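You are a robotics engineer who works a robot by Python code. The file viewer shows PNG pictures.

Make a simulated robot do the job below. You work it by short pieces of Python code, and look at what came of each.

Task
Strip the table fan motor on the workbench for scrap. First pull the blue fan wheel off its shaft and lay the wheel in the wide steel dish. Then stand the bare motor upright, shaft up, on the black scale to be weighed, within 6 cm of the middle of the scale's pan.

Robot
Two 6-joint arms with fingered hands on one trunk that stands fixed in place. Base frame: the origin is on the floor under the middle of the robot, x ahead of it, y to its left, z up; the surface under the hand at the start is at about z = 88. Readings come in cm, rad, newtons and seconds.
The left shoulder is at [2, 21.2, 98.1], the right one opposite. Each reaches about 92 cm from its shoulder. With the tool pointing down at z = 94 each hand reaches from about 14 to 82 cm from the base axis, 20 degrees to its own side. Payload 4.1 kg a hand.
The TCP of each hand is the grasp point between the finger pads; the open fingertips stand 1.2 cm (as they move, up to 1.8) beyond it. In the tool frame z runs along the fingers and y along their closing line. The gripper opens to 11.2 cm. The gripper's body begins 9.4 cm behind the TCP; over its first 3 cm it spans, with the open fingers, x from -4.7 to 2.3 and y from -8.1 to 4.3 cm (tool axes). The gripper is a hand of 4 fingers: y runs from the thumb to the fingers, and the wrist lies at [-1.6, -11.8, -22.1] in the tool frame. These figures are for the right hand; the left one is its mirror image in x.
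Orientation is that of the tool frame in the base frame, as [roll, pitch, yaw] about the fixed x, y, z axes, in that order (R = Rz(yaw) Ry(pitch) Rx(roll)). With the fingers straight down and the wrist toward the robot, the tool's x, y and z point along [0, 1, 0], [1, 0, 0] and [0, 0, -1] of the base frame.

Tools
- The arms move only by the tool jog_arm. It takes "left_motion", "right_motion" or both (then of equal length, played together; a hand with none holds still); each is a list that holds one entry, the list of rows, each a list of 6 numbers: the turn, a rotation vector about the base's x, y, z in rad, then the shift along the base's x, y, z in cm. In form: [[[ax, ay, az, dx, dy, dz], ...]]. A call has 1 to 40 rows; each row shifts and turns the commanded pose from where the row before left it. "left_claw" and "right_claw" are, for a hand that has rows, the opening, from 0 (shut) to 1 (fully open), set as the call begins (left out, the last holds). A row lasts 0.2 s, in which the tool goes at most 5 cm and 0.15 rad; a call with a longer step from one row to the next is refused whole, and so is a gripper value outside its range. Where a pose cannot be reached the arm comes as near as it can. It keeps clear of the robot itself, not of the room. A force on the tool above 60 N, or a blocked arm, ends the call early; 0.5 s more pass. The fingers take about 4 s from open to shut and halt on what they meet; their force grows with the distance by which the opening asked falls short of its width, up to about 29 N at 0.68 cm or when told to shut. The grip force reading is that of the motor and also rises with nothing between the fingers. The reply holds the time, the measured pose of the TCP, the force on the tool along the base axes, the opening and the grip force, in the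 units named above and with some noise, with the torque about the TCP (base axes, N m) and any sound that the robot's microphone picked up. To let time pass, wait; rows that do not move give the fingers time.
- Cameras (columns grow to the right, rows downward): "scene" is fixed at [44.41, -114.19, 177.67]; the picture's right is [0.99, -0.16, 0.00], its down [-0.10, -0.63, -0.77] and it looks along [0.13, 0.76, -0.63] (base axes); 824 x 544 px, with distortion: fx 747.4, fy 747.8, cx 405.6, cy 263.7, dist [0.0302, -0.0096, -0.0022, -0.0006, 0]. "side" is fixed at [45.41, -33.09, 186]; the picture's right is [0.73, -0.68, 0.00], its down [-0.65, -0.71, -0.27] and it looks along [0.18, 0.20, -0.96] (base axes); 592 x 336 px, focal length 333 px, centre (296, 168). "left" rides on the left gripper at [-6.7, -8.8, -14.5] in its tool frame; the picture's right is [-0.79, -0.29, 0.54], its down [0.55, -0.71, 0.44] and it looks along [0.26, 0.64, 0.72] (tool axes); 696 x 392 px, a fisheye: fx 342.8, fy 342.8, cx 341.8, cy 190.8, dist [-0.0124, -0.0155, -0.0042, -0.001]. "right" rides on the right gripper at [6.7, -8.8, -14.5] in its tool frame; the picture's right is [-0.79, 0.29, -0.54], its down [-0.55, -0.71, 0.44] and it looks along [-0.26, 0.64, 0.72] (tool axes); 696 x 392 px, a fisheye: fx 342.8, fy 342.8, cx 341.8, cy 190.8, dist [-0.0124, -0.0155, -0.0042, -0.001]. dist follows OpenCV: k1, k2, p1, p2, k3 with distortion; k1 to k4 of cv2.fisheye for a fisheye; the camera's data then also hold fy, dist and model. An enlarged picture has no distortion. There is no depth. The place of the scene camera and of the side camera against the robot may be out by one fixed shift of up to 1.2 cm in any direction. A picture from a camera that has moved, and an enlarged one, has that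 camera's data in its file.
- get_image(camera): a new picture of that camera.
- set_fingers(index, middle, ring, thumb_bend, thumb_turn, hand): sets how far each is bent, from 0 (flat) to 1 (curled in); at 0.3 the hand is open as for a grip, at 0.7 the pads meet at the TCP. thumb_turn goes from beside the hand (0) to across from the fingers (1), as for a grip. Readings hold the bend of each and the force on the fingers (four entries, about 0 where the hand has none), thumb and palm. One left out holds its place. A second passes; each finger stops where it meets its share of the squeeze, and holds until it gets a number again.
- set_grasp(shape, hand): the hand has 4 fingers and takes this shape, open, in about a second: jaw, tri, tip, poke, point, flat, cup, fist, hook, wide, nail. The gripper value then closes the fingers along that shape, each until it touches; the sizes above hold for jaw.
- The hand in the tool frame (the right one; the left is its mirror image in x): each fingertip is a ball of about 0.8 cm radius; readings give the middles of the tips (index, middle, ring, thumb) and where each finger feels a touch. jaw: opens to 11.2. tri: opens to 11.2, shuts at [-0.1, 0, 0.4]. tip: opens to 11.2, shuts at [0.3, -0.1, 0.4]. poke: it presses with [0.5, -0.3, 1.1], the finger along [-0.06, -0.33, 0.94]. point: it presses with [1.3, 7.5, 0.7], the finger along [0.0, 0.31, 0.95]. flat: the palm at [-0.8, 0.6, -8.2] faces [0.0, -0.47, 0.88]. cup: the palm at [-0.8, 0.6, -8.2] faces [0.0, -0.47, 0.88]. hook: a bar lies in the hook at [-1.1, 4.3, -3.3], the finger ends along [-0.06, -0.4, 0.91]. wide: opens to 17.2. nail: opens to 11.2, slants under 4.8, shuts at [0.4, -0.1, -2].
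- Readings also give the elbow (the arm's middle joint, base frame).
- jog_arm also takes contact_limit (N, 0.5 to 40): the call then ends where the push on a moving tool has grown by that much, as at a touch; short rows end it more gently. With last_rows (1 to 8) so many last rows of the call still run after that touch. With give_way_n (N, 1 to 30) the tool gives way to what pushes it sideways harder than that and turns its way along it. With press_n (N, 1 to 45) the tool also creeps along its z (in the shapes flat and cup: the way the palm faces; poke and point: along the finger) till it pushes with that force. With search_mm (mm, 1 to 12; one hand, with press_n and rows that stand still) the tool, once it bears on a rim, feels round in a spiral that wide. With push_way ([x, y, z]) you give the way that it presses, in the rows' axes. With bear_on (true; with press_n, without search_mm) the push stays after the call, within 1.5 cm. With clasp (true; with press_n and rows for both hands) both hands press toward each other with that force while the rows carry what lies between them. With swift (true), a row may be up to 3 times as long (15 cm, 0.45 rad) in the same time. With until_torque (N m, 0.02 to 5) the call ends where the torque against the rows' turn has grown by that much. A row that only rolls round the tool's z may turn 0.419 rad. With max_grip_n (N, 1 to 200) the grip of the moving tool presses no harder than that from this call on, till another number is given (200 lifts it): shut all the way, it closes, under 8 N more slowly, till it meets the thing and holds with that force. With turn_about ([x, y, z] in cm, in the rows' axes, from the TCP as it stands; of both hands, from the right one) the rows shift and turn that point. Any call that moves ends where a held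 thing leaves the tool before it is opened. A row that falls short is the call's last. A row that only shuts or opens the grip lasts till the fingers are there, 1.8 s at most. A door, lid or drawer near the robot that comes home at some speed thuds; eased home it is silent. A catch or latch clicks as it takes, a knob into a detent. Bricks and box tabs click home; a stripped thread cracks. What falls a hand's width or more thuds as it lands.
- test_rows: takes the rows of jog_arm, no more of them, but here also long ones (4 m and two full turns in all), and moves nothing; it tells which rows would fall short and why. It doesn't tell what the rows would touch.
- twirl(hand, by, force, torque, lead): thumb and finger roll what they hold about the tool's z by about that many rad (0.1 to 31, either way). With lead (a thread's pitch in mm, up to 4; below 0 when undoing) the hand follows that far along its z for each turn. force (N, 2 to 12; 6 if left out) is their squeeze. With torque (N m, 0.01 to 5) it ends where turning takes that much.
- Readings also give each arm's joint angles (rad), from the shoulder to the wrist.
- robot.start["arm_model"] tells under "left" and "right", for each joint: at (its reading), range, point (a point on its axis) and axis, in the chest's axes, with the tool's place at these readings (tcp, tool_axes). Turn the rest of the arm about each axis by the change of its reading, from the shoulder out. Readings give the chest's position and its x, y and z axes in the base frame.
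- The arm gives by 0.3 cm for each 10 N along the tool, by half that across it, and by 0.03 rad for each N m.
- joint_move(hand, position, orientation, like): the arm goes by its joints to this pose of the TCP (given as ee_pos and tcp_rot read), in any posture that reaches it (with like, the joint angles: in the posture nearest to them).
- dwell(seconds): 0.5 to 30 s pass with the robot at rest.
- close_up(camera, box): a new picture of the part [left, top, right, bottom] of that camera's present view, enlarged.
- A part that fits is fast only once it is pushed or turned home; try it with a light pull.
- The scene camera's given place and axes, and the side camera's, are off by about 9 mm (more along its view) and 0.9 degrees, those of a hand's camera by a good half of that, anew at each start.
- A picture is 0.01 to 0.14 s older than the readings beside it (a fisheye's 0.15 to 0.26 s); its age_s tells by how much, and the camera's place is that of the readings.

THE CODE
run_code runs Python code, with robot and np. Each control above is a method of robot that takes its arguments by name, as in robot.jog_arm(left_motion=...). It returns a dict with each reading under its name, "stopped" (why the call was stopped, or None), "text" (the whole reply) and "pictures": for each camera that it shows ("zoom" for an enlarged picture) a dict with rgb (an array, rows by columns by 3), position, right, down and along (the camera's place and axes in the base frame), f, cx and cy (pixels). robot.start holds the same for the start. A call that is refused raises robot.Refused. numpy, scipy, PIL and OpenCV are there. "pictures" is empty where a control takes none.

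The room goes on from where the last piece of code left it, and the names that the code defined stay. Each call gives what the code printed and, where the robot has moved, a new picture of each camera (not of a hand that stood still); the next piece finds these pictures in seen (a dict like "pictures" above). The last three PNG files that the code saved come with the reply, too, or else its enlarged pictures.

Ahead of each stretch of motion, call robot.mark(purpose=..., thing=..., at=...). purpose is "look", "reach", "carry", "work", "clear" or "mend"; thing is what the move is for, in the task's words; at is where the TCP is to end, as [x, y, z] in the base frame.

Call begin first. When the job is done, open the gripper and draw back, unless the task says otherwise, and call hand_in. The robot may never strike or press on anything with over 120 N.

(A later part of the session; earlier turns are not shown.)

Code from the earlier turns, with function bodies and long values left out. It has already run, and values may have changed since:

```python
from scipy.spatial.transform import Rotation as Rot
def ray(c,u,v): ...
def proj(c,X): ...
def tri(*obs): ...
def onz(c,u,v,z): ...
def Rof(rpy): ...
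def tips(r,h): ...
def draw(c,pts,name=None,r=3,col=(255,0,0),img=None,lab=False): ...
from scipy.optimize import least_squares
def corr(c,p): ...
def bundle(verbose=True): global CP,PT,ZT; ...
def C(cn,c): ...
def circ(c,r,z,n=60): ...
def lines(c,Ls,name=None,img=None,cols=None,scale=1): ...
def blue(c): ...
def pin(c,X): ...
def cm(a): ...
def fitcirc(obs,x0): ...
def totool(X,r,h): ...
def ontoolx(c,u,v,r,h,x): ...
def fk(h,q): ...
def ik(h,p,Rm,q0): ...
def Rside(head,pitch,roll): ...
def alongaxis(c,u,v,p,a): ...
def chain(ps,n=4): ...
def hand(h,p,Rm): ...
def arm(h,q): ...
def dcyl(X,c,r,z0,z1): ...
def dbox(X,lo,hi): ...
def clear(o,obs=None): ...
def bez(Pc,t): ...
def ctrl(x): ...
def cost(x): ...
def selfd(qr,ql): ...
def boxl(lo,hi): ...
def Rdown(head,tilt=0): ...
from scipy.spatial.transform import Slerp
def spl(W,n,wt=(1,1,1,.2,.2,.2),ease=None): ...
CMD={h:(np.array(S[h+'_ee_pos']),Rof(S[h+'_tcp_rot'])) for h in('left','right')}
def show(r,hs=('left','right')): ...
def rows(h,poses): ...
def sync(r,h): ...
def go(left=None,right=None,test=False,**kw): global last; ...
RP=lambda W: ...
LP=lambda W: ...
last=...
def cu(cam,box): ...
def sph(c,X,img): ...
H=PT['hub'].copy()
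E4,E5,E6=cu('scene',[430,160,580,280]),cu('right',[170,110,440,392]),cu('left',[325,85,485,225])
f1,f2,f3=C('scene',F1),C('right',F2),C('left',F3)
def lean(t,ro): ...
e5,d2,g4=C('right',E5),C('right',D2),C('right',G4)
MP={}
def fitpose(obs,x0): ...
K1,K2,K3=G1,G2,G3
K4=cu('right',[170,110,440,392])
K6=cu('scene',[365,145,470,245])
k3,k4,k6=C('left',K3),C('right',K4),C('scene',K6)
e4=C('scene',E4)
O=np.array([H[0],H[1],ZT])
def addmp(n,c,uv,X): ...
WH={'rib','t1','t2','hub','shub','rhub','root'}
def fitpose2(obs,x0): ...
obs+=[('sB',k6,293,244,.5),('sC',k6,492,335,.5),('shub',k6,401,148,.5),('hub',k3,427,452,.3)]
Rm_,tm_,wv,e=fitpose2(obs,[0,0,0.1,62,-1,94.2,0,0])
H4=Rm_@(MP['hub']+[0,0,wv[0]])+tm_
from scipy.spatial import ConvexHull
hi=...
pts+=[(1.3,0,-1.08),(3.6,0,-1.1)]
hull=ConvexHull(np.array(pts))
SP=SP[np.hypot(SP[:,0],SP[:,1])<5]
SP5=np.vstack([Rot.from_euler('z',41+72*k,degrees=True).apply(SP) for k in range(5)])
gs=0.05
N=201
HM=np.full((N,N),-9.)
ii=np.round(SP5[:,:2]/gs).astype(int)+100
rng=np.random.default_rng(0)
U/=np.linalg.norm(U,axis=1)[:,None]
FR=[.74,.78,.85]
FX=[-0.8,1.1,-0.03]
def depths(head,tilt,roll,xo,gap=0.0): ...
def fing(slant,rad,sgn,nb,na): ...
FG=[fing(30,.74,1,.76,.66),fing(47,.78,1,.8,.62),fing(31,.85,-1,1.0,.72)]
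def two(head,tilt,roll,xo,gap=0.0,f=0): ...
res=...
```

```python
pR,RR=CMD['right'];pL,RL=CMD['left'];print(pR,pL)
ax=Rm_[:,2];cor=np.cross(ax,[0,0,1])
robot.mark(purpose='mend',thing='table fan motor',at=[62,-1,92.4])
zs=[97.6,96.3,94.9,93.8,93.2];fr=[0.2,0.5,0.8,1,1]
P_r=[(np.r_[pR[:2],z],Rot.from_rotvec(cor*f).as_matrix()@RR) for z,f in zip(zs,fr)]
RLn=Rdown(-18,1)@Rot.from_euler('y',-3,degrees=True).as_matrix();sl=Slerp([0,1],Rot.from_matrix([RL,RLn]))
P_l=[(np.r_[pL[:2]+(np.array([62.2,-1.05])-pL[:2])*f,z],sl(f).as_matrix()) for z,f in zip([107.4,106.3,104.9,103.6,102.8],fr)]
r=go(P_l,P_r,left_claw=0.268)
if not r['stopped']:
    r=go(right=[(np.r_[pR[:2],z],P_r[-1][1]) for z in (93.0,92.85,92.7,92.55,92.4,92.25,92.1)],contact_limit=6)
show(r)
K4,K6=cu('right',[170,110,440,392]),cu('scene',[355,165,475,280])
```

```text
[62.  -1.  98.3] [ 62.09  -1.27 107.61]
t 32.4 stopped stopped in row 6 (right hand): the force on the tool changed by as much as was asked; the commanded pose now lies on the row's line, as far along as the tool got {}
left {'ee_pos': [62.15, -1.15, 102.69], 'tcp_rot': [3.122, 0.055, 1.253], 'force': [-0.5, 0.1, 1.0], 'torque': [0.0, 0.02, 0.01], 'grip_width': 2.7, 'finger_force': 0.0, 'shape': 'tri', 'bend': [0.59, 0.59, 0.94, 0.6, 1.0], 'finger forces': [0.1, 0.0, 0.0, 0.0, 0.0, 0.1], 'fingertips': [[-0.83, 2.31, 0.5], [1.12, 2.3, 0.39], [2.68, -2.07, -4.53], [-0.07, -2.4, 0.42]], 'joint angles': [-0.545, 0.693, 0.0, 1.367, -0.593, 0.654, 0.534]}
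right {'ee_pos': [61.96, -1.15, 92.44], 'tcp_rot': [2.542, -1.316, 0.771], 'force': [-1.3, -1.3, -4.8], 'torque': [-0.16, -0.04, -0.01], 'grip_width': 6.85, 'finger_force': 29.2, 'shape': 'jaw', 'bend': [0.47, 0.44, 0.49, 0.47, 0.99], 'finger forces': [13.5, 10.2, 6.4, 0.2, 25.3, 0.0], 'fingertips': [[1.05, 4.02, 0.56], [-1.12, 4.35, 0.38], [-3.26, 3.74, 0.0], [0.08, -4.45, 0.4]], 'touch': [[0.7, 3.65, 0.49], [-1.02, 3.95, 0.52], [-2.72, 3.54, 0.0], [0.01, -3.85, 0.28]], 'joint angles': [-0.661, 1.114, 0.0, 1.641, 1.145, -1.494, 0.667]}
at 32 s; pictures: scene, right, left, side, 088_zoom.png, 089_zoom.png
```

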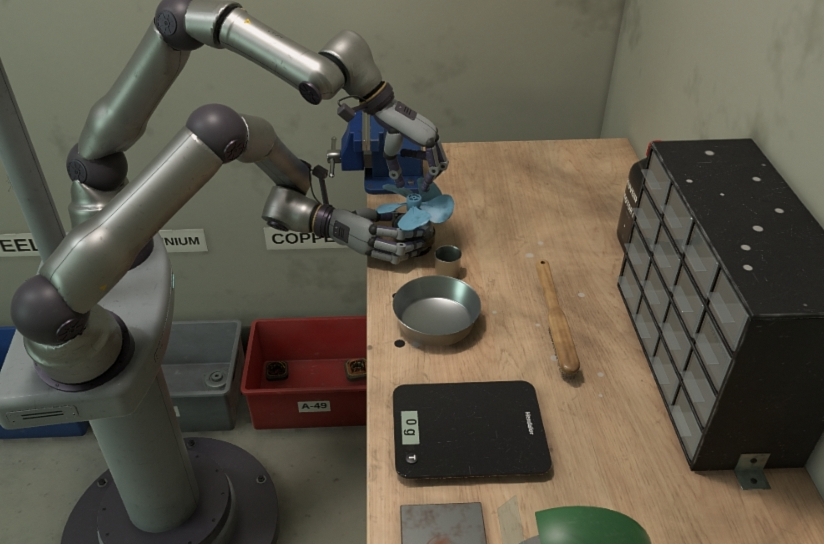

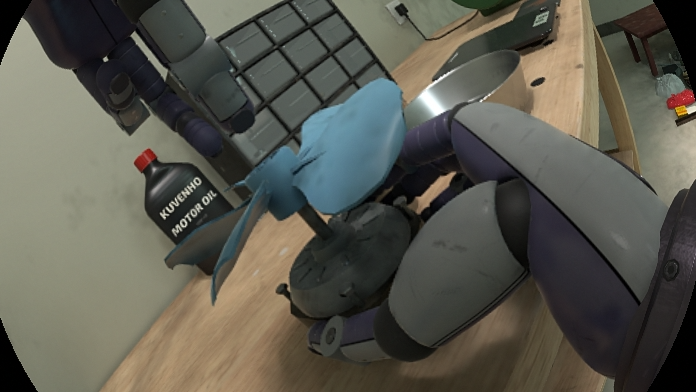

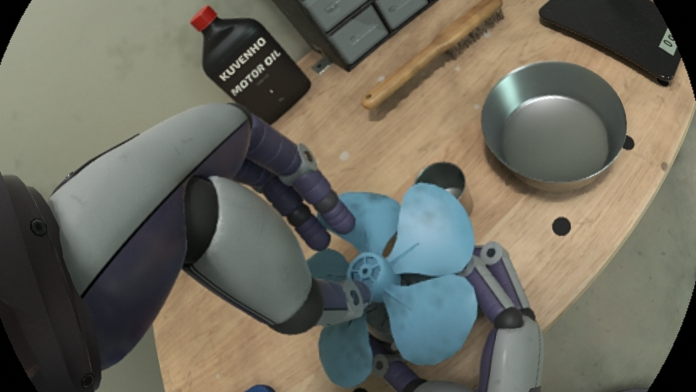

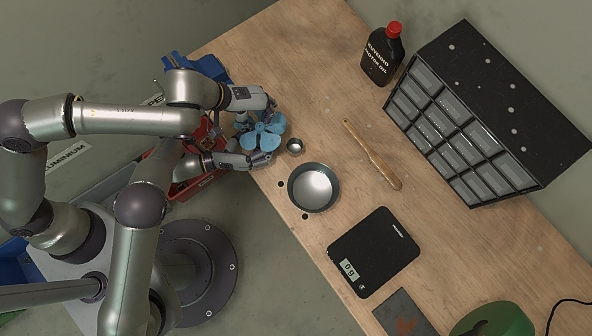

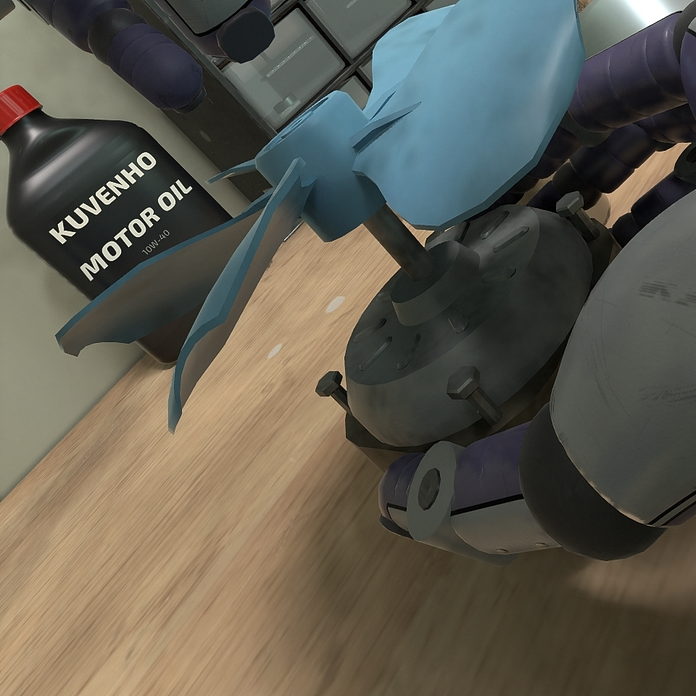

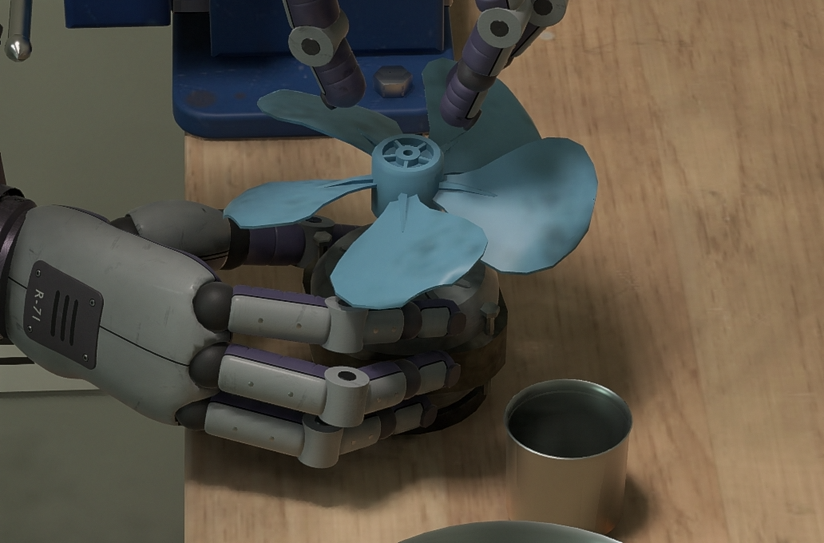

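```python
H5=onz(C('scene',K6),408,152,99.22);print(H5, 'ref',onz(e4,479,149,99.22))
pR,RR=CMD['right']
tgR=np.array([H5[0]-0.12,H5[1]-0.03,91.87]);Rn=Rside(10,12.5,6);sl=Slerp([0,1],Rot.from_matrix([RR,Rn]));print(tgR)
assert np.linalg.norm(tgR[:2]-pR[:2])<0.5
r=go(right=[(pR,RR)]*3+[((pR+tgR)/2,sl(0.5).as_matrix()),(tgR,Rn)],right_claw=0.8);show(r,['right'])
if not r['stopped'] and max(r['right_finger forces'])<3:
    r=go(right=[CMD['right']],right_claw=0.0);show(r,['right']);print(tips(r,'right').round(2))
K4,K6,K3=cu('right',[170,70,370,260]),cu('scene',[365,150,475,245]),cu('left',[270,180,450,340])
```

```text
[62.42 -1.04 99.22] ref [82.11 -2.7  99.22]
[62.3  -1.07 91.87]
t 34.5 stopped None {}
right {'ee_pos': [62.28, -0.96, 91.98], 'tcp_rot': [2.685, -1.333, 0.64], 'force': [0.4, -0.5, 0.1], 'torque': [0.01, 0.0, 0.02], 'grip_width': 9.05, 'finger_force': 0.0, 'shape': 'jaw', 'bend': [0.38, 0.38, 0.38, 0.38, 0.98], 'finger forces': [0.0, 0.0, 0.0, 0.0, 0.0, 0.0], 'fingertips': [[1.14, 5.26, 0.5], [-1.04, 5.25, 0.38], [-3.28, 5.32, -0.12], [-0.03, -5.4, 0.32]], 'joint angles': [-0.656, 1.115, 0.0, 1.634, 1.145, -1.461, 0.693]}
t 36.2 stopped None {}
right {'ee_pos': [62.29, -0.94, 92.0], 'tcp_rot': [2.683, -1.335, 0.64], 'force': [0.4, 0.9, 0.2], 'mean force': [0.19, -0.1, 0.04], 'torque': [-0.05, -0.06, -0.06], 'grip_width': 6.79, 'finger_force': 28.3, 'shape': 'jaw', 'bend': [0.45, 0.43, 0.47, 0.48, 0.99], 'finger forces': [15.6, 9.1, 3.9, 0.0, 28.7, 0.1], 'fingertips': [[0.96, 4.35, 0.43], [-1.2, 4.4, 0.4], [-3.21, 4.02, -0.07], [0.05, -4.26, 0.29]], 'touch': [[0.77, 3.89, 0.48], [-1.06, 4.01, 0.52], [-2.79, 3.54, 0.02], [0.03, -3.86, 0.35]], 'joint angles': [-0.656, 1.115, 0.0, 1.632, 1.147, -1.463, 0.689]}
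[[63.71 -4.98 93.29]
 [63.29 -5.34 91.2 ]
 [62.39 -5.32 89.31]
 [61.77  3.27 91.55]]
at 36 s; pictures: scene, right, side, 093_zoom.png, 094_zoom.png, 095_zoom.png
```

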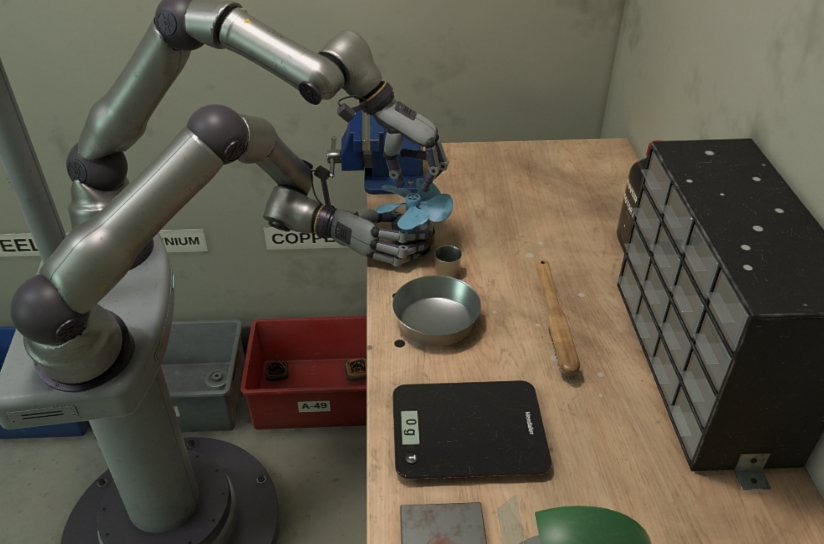

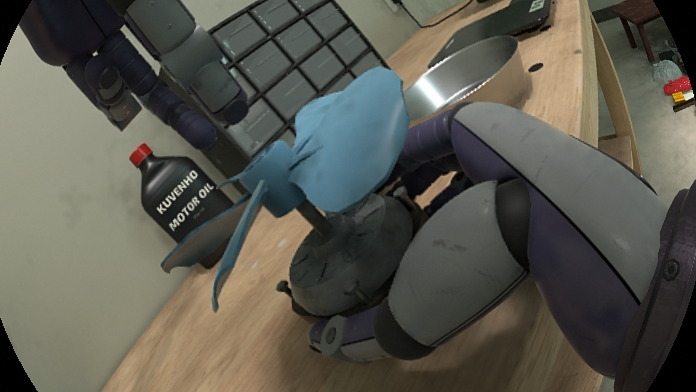

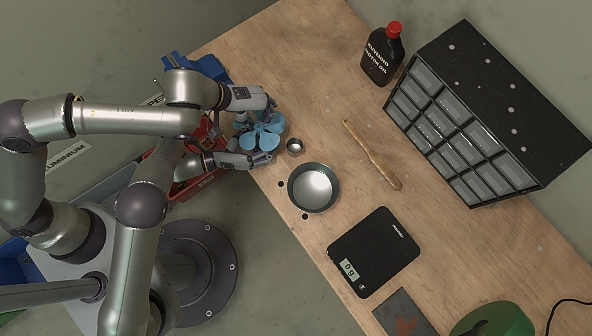

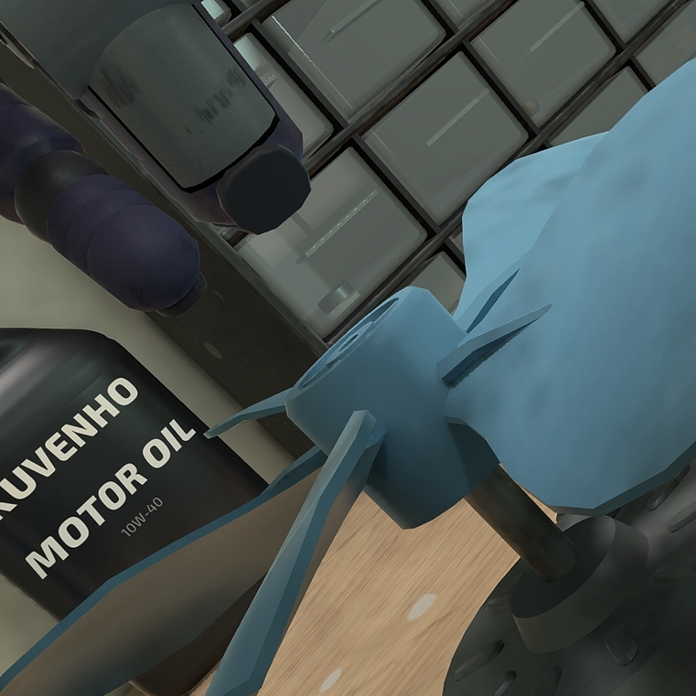

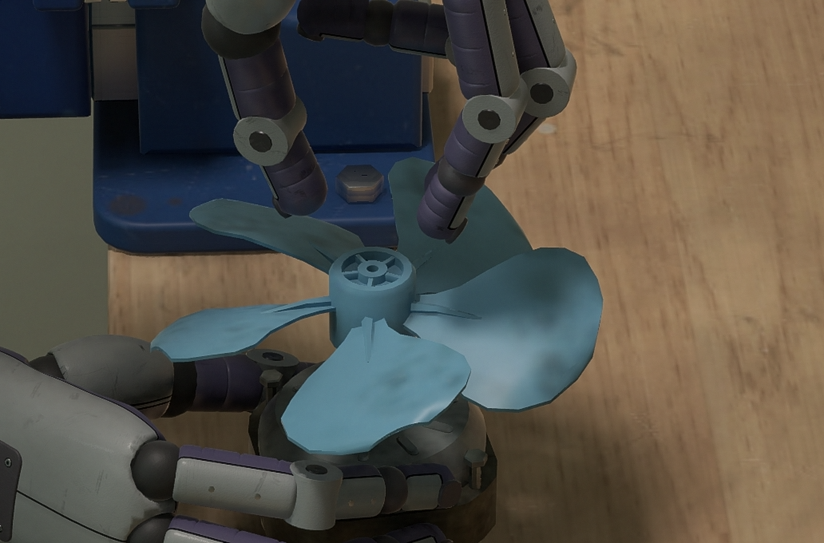

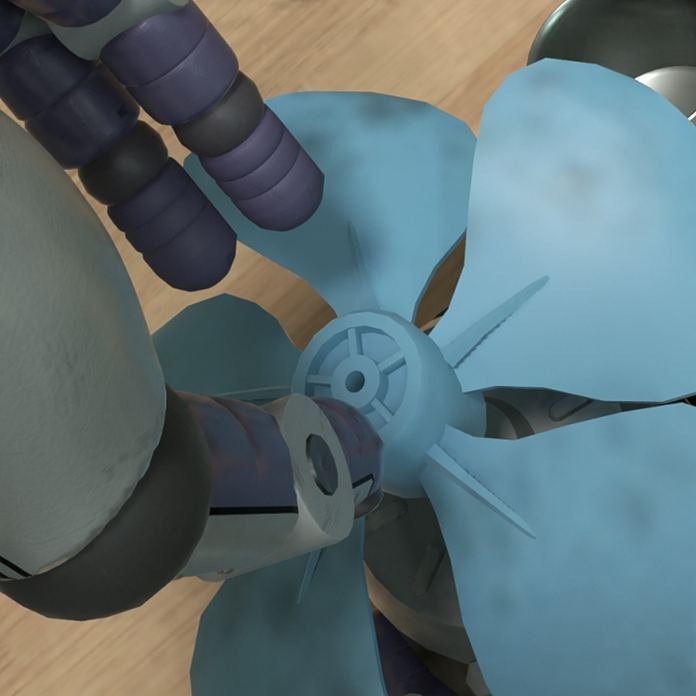

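```python
RG2=dict(last)
k3,k4,k6=C('left',K3),C('right',K4),C('scene',K6)
print(onz(k6,372,268,99.22),onz(k3,355,381,99.22),tri((k6,372,268),(k3,355,381),(k4,349,339)))
TL=tips(last,'left');print(TL.round(2))
print('idx',tri((k6,441,214),(k3,279,187)),'mid',tri((k4,152,263),(k3,190,245)),'thumb',tri((k6,298,187),(k3,325,455),(k4,238,160)))
def ribang(c,hub,pp,z):
    h=onz(c,*hub,z);o=[]
    for u,v in pp:
        p=onz(c,u,v,z-1.1)-h;o.append((np.hypot(*p[:2]).round(2),(np.degrees(np.arctan2(p[1],p[0]))%72).round(1)))
    return np.array(o).T
print(ribang(k3,(355,381),[(349,222),(548,277),(535,538),(299,604)],99.22))
print(ribang(f3,(305,309),[(291,214),(419,237),(424,392),(214,328)],105.65))
obs=[('rib',k4,551,306,1),('root',k4,443,376,1),('rhub',k4,349,339,1),('sB',k6,270,376,.5),('sC',k6,477,457,.5),('shub',k6,372,268,.5)]
a,b=onz(k6,270,376,93.33),onz(k6,477,457,93.33);a0,b0=onz(e4,389,227,93.33),onz(e4,546,303,93.33)
print((a+b)/2,(a0+b0)/2,np.degrees(np.arctan2(*(b-a)[1::-1])-np.arctan2(*(b0-a0)[1::-1])))
```

```text
[62.22 -0.92 99.22] [62.41 -0.93 99.22] (array([62.22, -1.06, 99.45]), [0.11, 0.1, 0.06])
[[ 64.08  -2.68 102.28]
 [ 64.68  -0.82 102.28]
 [ 61.     2.31 107.02]
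 [ 59.84  -0.48 102.23]]
idx (array([ 64.21,  -2.52, 102.19]), [0.03, 0.03]) mid (array([ 64.7 ,  -0.78, 102.22]), [0.06, 0.06]) thumb (array([ 59.98,  -0.42, 102.25]), [0.07, 0.1, 0.06])
[[ 3.75  3.73  3.72  3.76]
 [43.5  43.4  42.6  43.  ]]
[[ 3.7   3.71  3.64  3.69]
 [40.7  41.2  41.2  40.7 ]]
[62.215 -1.    93.33 ] [82.105 -2.68  93.33 ] 8.62540326277692
at 36 s; pictures: none, as the robot has not moved
```

```python
H6=np.array([62.22,-1.0,99.3])
RLn=Rdown(-17,1)@Rot.from_euler('y',-3,degrees=True).as_matrix()
err=np.array(last['left_ee_pos'])-CMD['left'][0];print(err)
tg=H6-RLn@[0.05,0.1,0.35];tg[:2]-=0.7*err[:2];print(tg)
robot.mark(purpose='mend',thing='blue fan wheel',at=[float(x) for x in tg.round(1)])
r=go(left=[(np.r_[tg[:2],z],RLn) for z in (101.9,101.0,100.5,100.25,100.05,99.9,99.8)],contact_limit=3);show(r,['left']);print(tips(r,'left').round(2))
print('hub in tool',totool(H6,r,'left'))
K4,K6,K3=cu('right',[170,70,370,260]),cu('scene',[365,150,475,245]),cu('left',[260,170,420,310])
```

```text
[-0.06 -0.09 -0.11]
[62.15126398 -0.93620299 99.65033826]
t 38.6 stopped stopped in row 7 (left hand): the force on the tool changed by as much as was asked; the commanded pose now lies on the row's line, as far along as the tool got {}
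left {'ee_pos': [62.33, -0.98, 100.1], 'tcp_rot': [3.123, 0.052, 1.269], 'force': [0.1, 1.4, 0.8], 'torque': [-0.01, -0.02, 0.03], 'grip_width': 2.88, 'finger_force': 0.1, 'shape': 'tri', 'bend': [0.59, 0.6, 0.94, 0.6, 1.0], 'finger forces': [0.0, 1.5, 0.0, 0.0, 0.1, 0.0], 'fingertips': [[-0.83, 2.31, 0.5], [1.06, 2.14, 0.34], [2.68, -2.07, -4.53], [-0.07, -2.4, 0.42]], 'touch': [None, [0.62, 2.32, 1.29], None, None], 'joint angles': [-0.525, 0.7, 0.0, 1.461, -0.684, 0.569, 0.637]}
[[ 64.29  -2.48  99.69]
 [ 64.69  -0.62  99.75]
 [ 61.14   2.44 104.45]
 [ 60.02  -0.36  99.64]]
hub in tool [-0.01 -0.11  0.8 ]
at 39 s; pictures: scene, left, side, 098_zoom.png, 099_zoom.png, 100_zoom.png
```

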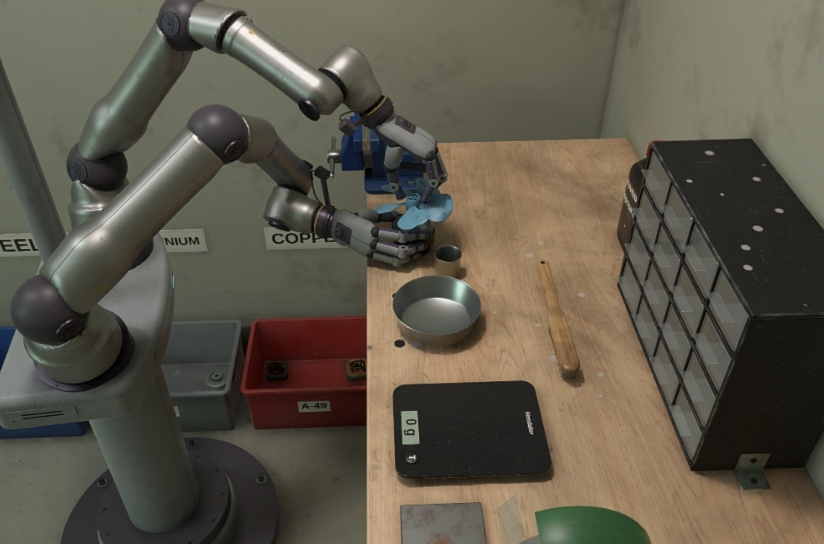

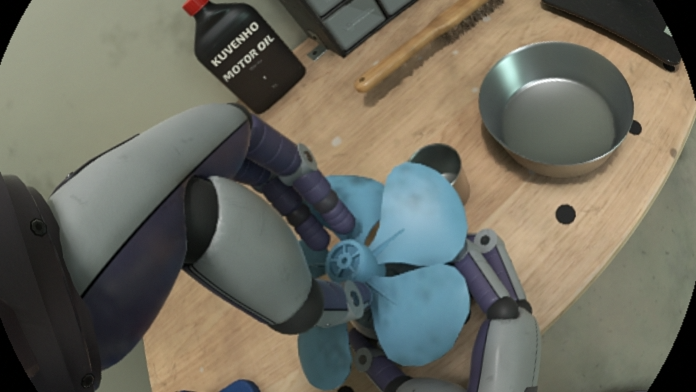

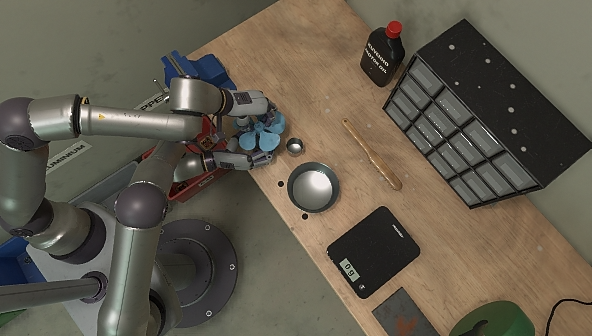

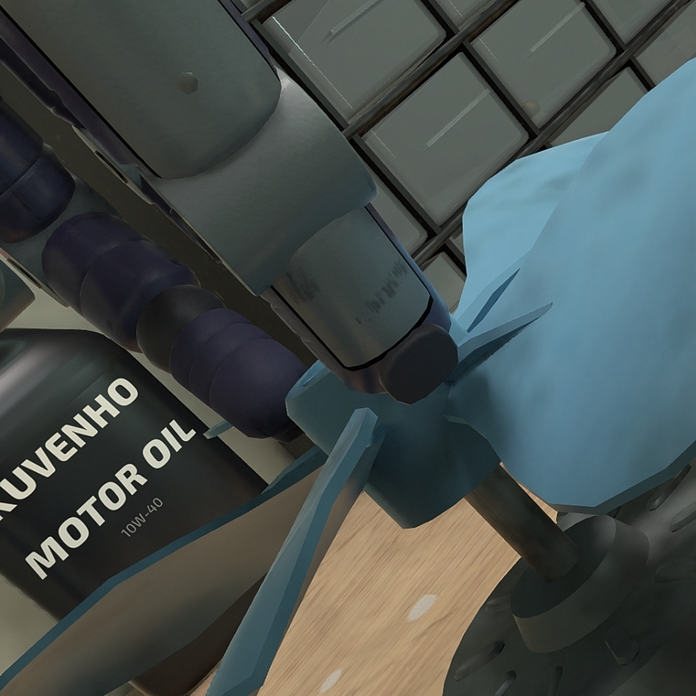

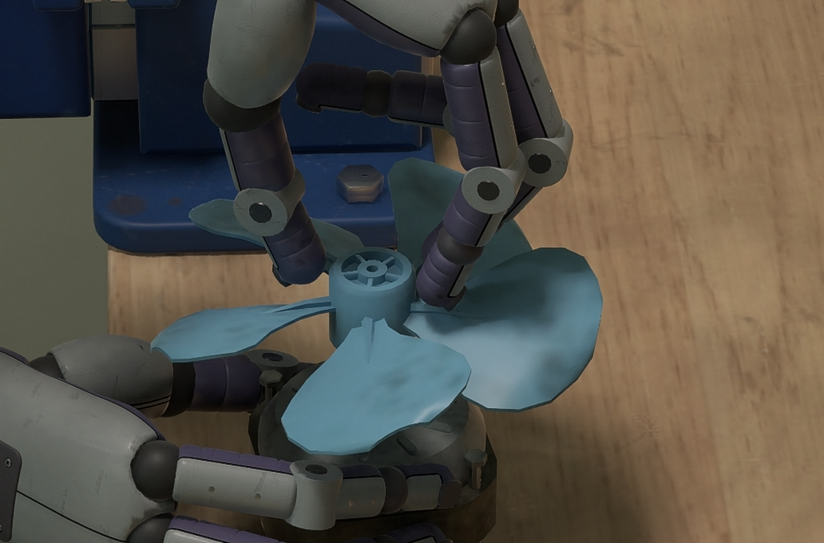

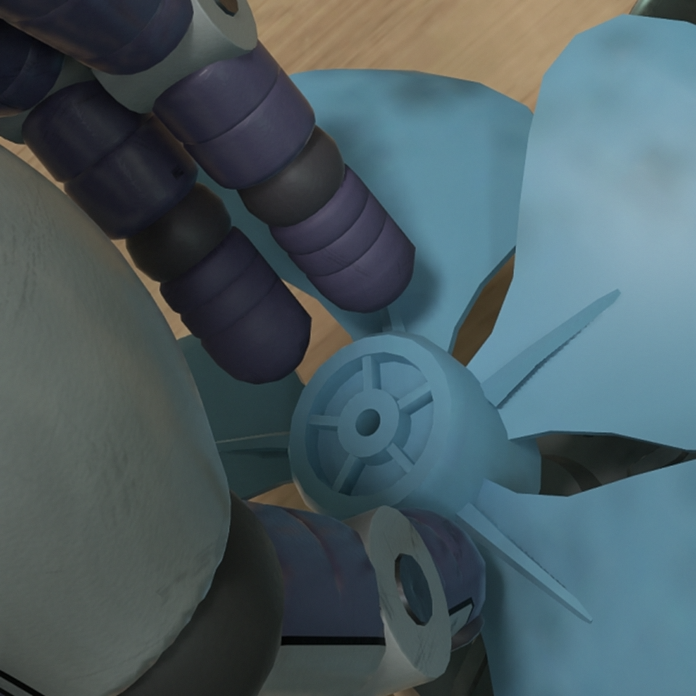

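```python
p0,R0=CMD['left']
H6=np.array([62.22,-1.0,99.42])
RLn=Rdown(-17,2.5)@Rot.from_euler('y',-6,degrees=True).as_matrix()
tg=H6+[0,0,-0.25]-RLn@[-0.05,0.33,0.42];print(tg)
print((tg+np.array(last['left_fingertips'])@RLn.T-H6).round(2))
sl=Slerp([0,1],Rot.from_matrix([R0,RLn]))
P=[(np.r_[(p0[:2]+tg[:2])/2,100.1],sl(0.5).as_matrix())]+[(np.r_[tg[:2],z],RLn) for z in (100.03,99.9,99.75,99.6,99.48,99.36)]
r=go(left=P,contact_limit=10);show(r);print((tips(r,'left')-H6).round(2))
print('hub in tool',totool(H6,r,'left'))
K4,K6,K3=cu('right',[170,70,370,260]),cu('scene',[365,150,475,245]),cu('left',[260,170,420,310])
```

```text
[61.91488833 -0.80881192 99.56768579]
[[ 1.66 -1.33 -0.16]
 [ 2.06  0.53 -0.21]
 [-1.54  3.85  4.28]
 [-2.61  0.78 -0.37]]
t 40.4 stopped None {}
left {'ee_pos': [61.85, -0.84, 99.3], 'tcp_rot': [3.092, 0.103, 1.268], 'force': [1.2, 0.0, 2.1], 'torque': [-0.04, -0.08, 0.02], 'grip_width': 3.06, 'finger_force': 0.1, 'shape': 'tri', 'bend': [0.59, 0.6, 0.94, 0.6, 1.0], 'finger forces': [1.6, 3.6, 0.1, 0.0, 0.0, 0.1], 'fingertips': [[-0.83, 2.4, 0.41], [1.06, 2.14, 0.34], [2.68, -2.07, -4.53], [-0.07, -2.4, 0.42]], 'touch': [[-0.48, 1.86, 0.33], [0.69, 2.47, 0.7], None, None], 'joint angles': [-0.503, 0.667, 0.0, 1.55, -0.707, 0.466, 0.688]}
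right {'ee_pos': [62.27, -0.94, 92.0], 'tcp_rot': [2.683, -1.335, 0.64], 'force': [-0.1, 1.1, 0.1], 'torque': [-0.05, -0.01, -0.03], 'grip_width': 6.63, 'finger_force': 28.9, 'shape': 'jaw', 'bend': [0.45, 0.43, 0.47, 0.5, 0.99], 'finger forces': [14.9, 9.9, 4.4, 0.1, 28.6, 0.0], 'fingertips': [[1.01, 4.28, 0.46], [-1.2, 4.4, 0.4], [-3.21, 4.02, -0.07], [-0.02, -4.32, 0.37]], 'touch': [[0.8, 3.86, 0.5], [-1.0, 3.96, 0.52], [-2.82, 3.66, -0.03], [0.0, -3.84, 0.28]], 'joint angles': [-0.656, 1.115, 0.0, 1.632, 1.147, -1.463, 0.689]}
[[ 1.68 -1.38 -0.32]
 [ 1.99  0.5  -0.46]
 [-1.63  3.82  4.  ]
 [-2.68  0.75 -0.65]]
hub in tool [-0.05  0.41 -0.09]
at 40 s; pictures: scene, left, side, 103_zoom.png, 104_zoom.png, 105_zoom.png
```

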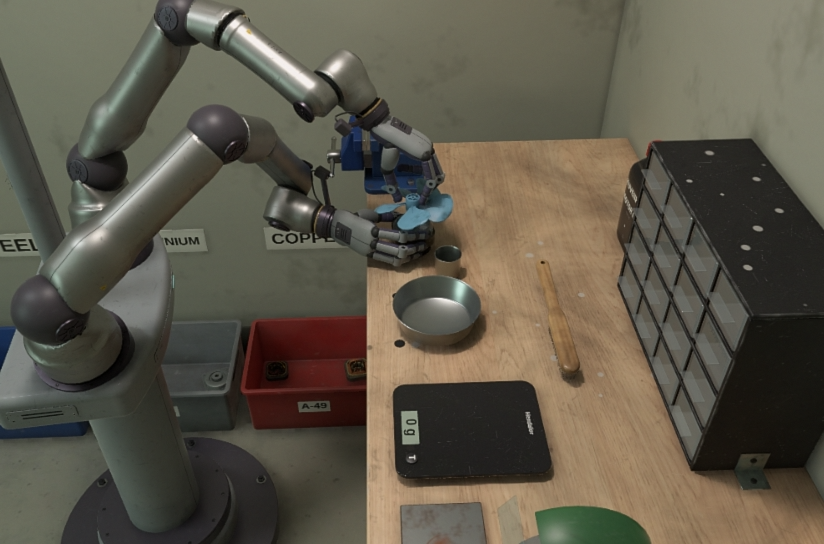

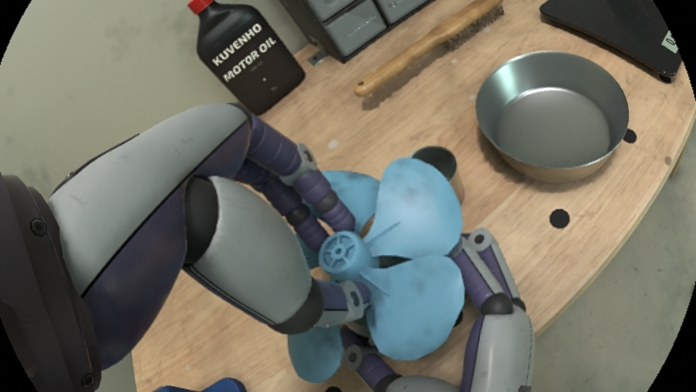

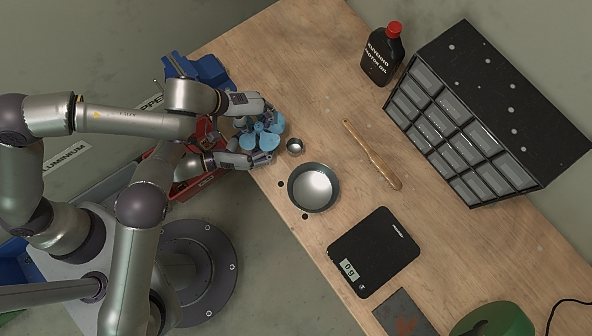

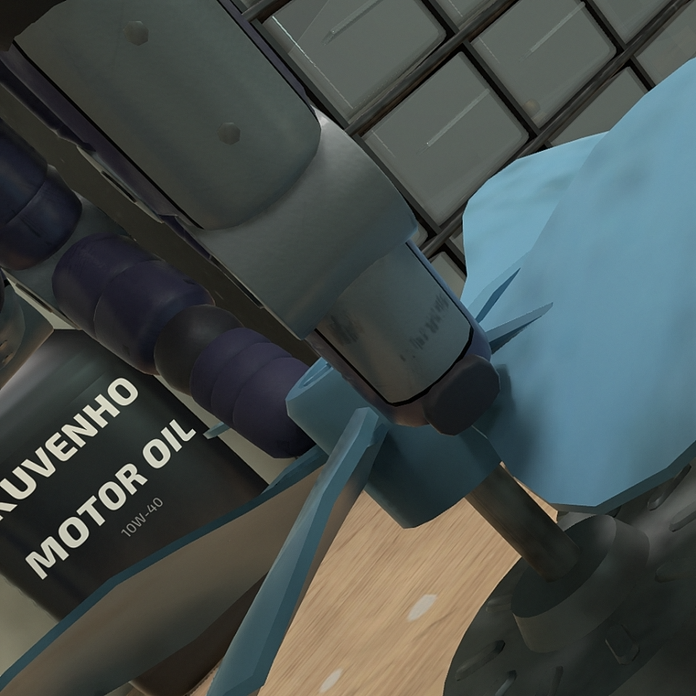

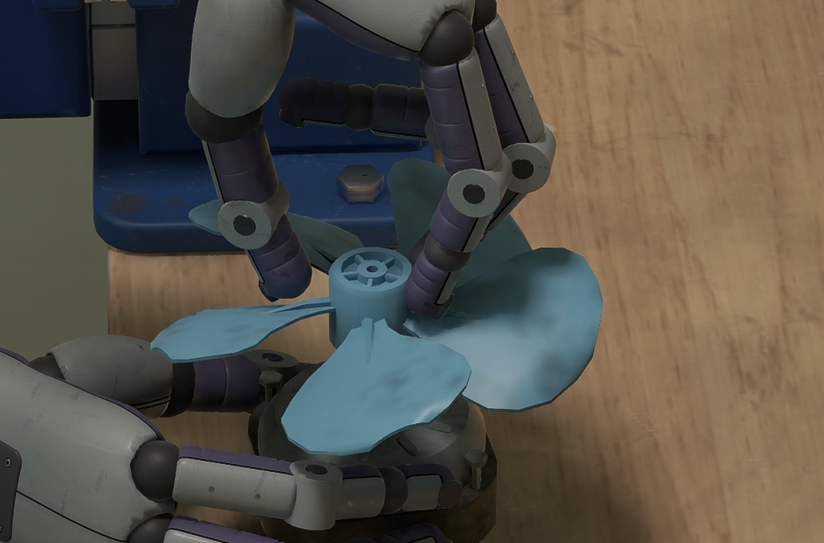

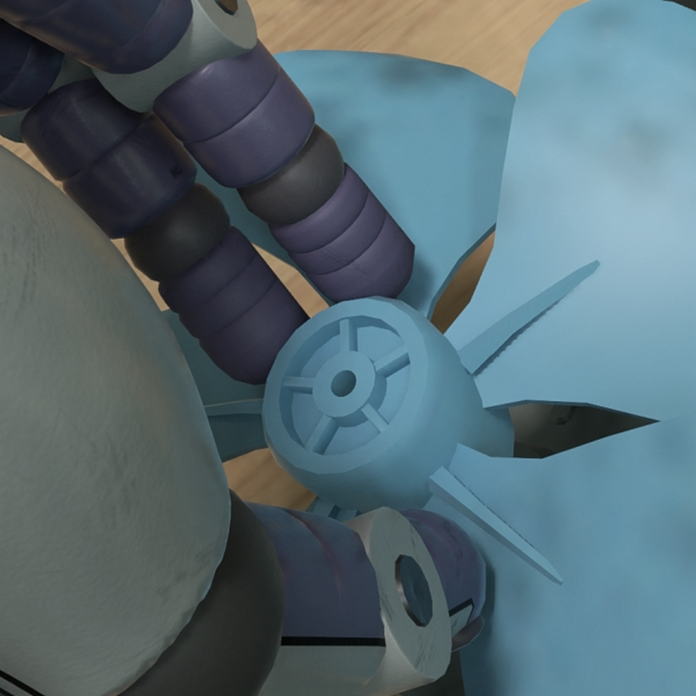

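```python
p0,R0=CMD['left']
r=go(left=[(p0+[0,0,-d],R0) for d in (0.12,0.24,0.36)],contact_limit=7);show(r,['left']);print((tips(r,'left')-H6).round(2))
r=go(left=[CMD['left']],left_claw=0.0);show(r);print((tips(r,'left')-H6).round(2))
K4,K6,K3=cu('right',[170,70,370,260]),cu('scene',[365,150,475,245]),cu('left',[260,170,420,310])
```

```text
t 41.4 stopped None {}
left {'ee_pos': [61.88, -0.83, 99.29], 'tcp_rot': [3.087, 0.106, 1.267], 'force': [0.4, -0.1, 9.8], 'torque': [-0.1, -0.25, 0.05], 'grip_width': 2.91, 'finger_force': 0.2, 'shape': 'tri', 'bend': [0.59, 0.6, 0.94, 0.6, 1.0], 'finger forces': [9.1, 5.5, 0.0, 0.0, 0.2, 0.1], 'fingertips': [[-0.76, 2.31, 0.45], [1.06, 2.14, 0.34], [2.68, -2.07, -4.53], [-0.07, -2.4, 0.42]], 'touch': [[-0.41, 2.43, 1.01], [0.73, 2.51, 0.72], None, None], 'joint angles': [-0.499, 0.663, 0.0, 1.562, -0.728, 0.45, 0.707]}
[[ 1.65 -1.28 -0.37]
 [ 2.02  0.51 -0.46]
 [-1.61  3.85  3.97]
 [-2.64  0.76 -0.67]]
t 43.3 stopped None {}
left {'ee_pos': [61.75, -0.79, 99.46], 'tcp_rot': [3.095, 0.105, 1.266], 'force': [-3.1, 1.2, 10.0], 'mean force': [-1.61, 0.99, 10.28], 'torque': [0.02, 0.12, -0.04], 'grip_width': 2.09, 'finger_force': 28.7, 'shape': 'tri', 'bend': [0.6, 0.61, 0.99, 0.66, 1.0], 'finger forces': [14.4, 13.4, 0.0, 0.1, 35.1, 0.0], 'fingertips': [[-0.8, 2.25, 0.4], [1.14, 2.08, 0.34], [2.64, -2.5, -5.54], [0.1, -1.43, 0.27]], 'touch': [[-0.55, 1.95, 0.46], [0.81, 1.71, 0.27], None, [0.0, -1.09, 0.58]], 'joint angles': [-0.503, 0.667, 0.0, 1.548, -0.698, 0.468, 0.679]}
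right {'ee_pos': [62.28, -0.94, 92.01], 'tcp_rot': [2.683, -1.335, 0.64], 'force': [0.9, 0.3, -0.6], 'mean force': [0.64, -0.13, -0.06], 'torque': [-0.02, -0.04, -0.08], 'grip_width': 6.57, 'finger_force': 29.4, 'shape': 'jaw', 'bend': [0.45, 0.43, 0.47, 0.51, 0.99], 'finger forces': [14.8, 9.8, 4.5, 0.0, 28.4, 0.0], 'fingertips': [[1.01, 4.28, 0.46], [-1.2, 4.4, 0.4], [-3.21, 4.02, -0.07], [-0.02, -4.32, 0.37]], 'touch': [[0.75, 3.87, 0.45], [-0.98, 4.02, 0.5], [-2.69, 3.6, 0.01], [0.03, -3.79, 0.34]], 'joint angles': [-0.656, 1.115, 0.0, 1.632, 1.148, -1.463, 0.689]}
[[ 1.44 -1.26 -0.17]
 [ 1.86  0.64 -0.32]
 [-2.14  4.08  5.15]
 [-1.8   0.7  -0.3 ]]
at 43 s; pictures: scene, left, side, 109_zoom.png, 110_zoom.png, 111_zoom.png
```

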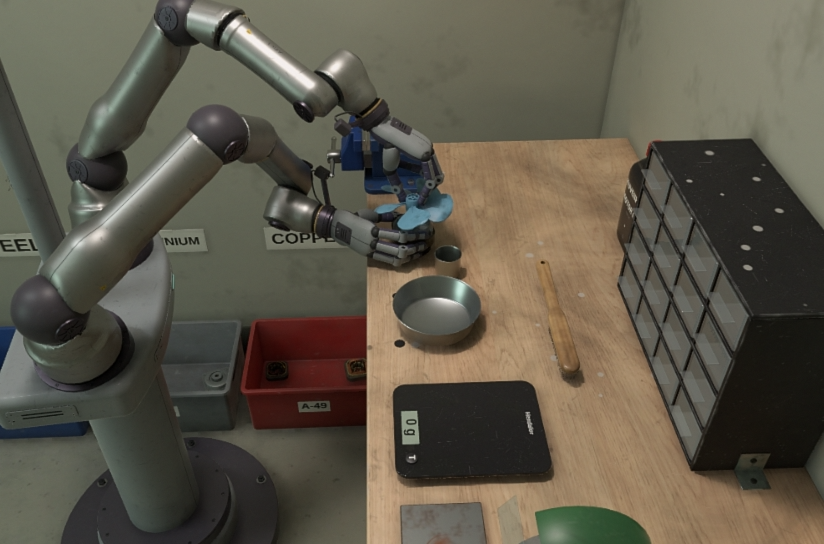

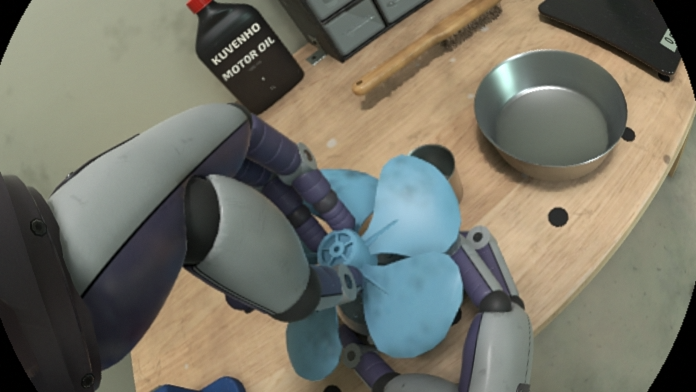

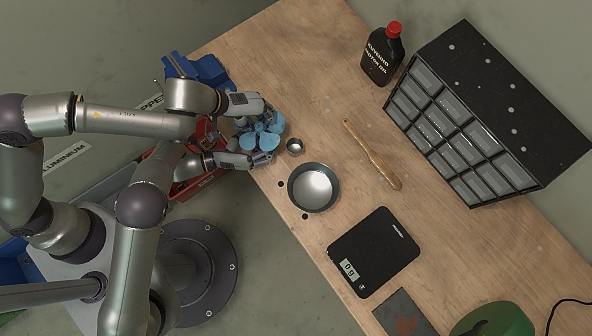

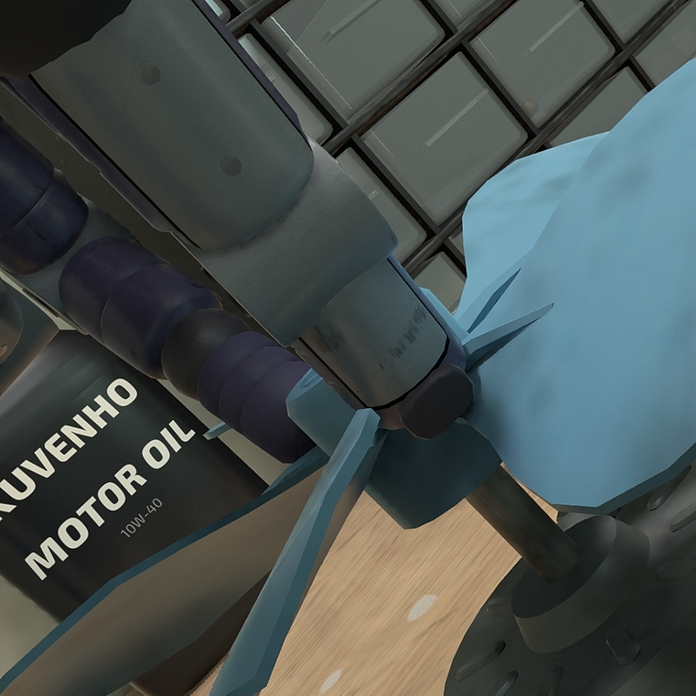

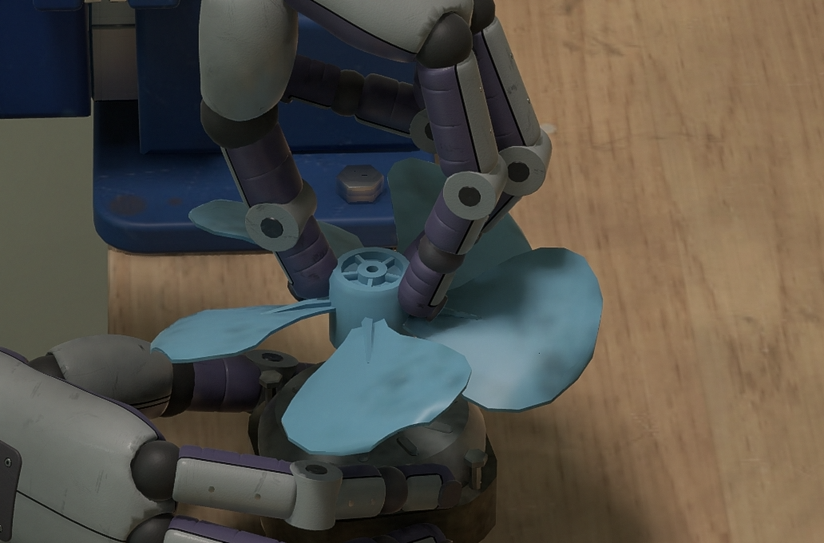

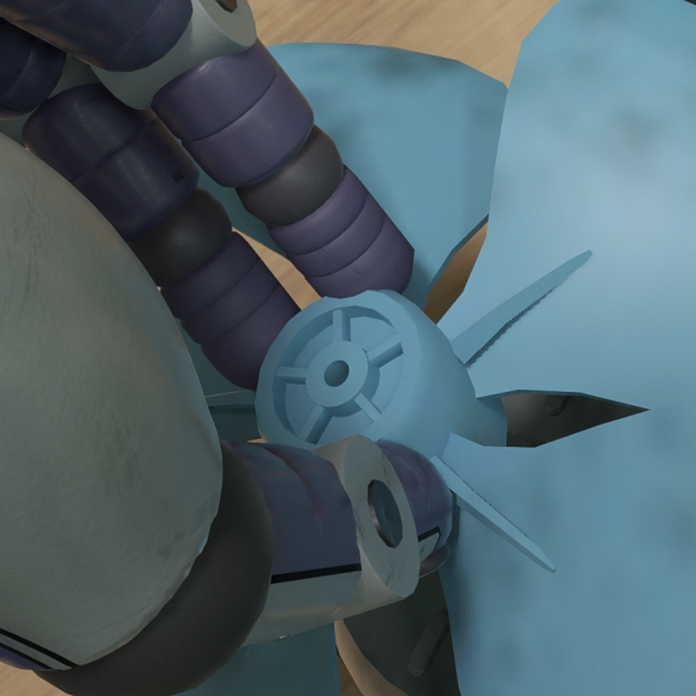

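```python
p0,R0=CMD['left'];pR,RR=CMD['right'];print(p0,pR)
robot.mark(purpose='work',thing='blue fan wheel',at=[61.8,-0.8,104.0])
xy=np.array([61.84,-0.79])
zl=(99.35,99.7,100.0,100.3,100.55);zr=(0,0.05,0.12,0.2,0.25)
r=go([(np.r_[xy,z],R0) for z in zl],[(pR-[0,0,d],RR) for d in zr]);show(r);print((tips(r,'left')-H6).round(2))
K4,K6,K3=cu('right',[170,70,370,260]),cu('scene',[365,150,475,245]),cu('left',[260,170,420,310])
```

```text
[61.91488833 -0.80881192 99.        ] [62.3  -1.07 91.87]
t 45.0 stopped None {}
left {'ee_pos': [61.76, -0.81, 100.44], 'tcp_rot': [3.096, 0.104, 1.265], 'force': [0.2, -0.1, -0.6], 'torque': [0.04, 0.0, -0.02], 'grip_width': 2.04, 'finger_force': 28.8, 'shape': 'tri', 'bend': [0.6, 0.61, 1.0, 0.66, 1.0], 'finger forces': [14.3, 13.2, 0.1, 0.0, 27.9, 0.0], 'fingertips': [[-0.78, 2.34, 0.43], [1.11, 2.14, 0.37], [2.69, -2.47, -6.36], [-0.04, -1.3, 0.31]], 'touch': [[-0.56, 1.82, 0.43], [0.83, 1.75, 0.46], None, [0.13, -0.83, 0.35]], 'joint angles': [-0.511, 0.663, 0.0, 1.515, -0.663, 0.503, 0.644]}
right {'ee_pos': [62.12, -0.82, 91.9], 'tcp_rot': [2.669, -1.335, 0.657], 'force': [-0.3, 0.9, 3.6], 'torque': [-0.11, -0.06, -0.03], 'grip_width': 6.56, 'finger_force': 28.5, 'shape': 'jaw', 'bend': [0.44, 0.43, 0.47, 0.51, 0.99], 'finger forces': [15.5, 9.8, 4.1, 0.0, 28.3, 0.0], 'fingertips': [[1.01, 4.28, 0.46], [-1.2, 4.4, 0.4], [-3.21, 4.02, -0.07], [0.1, -4.34, 0.22]], 'touch': [[0.73, 3.93, 0.52], [-0.98, 3.98, 0.43], [-2.77, 3.56, -0.03], [0.03, -3.85, 0.33]], 'joint angles': [-0.656, 1.117, 0.0, 1.634, 1.143, -1.466, 0.693]}
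[[ 1.54 -1.29  0.78]
 [ 1.92  0.57  0.63]
 [-2.09  4.19  6.95]
 [-1.71  0.5   0.66]]
at 45 s; pictures: scene, left, side, 114_zoom.png, 115_zoom.png, 116_zoom.png
```

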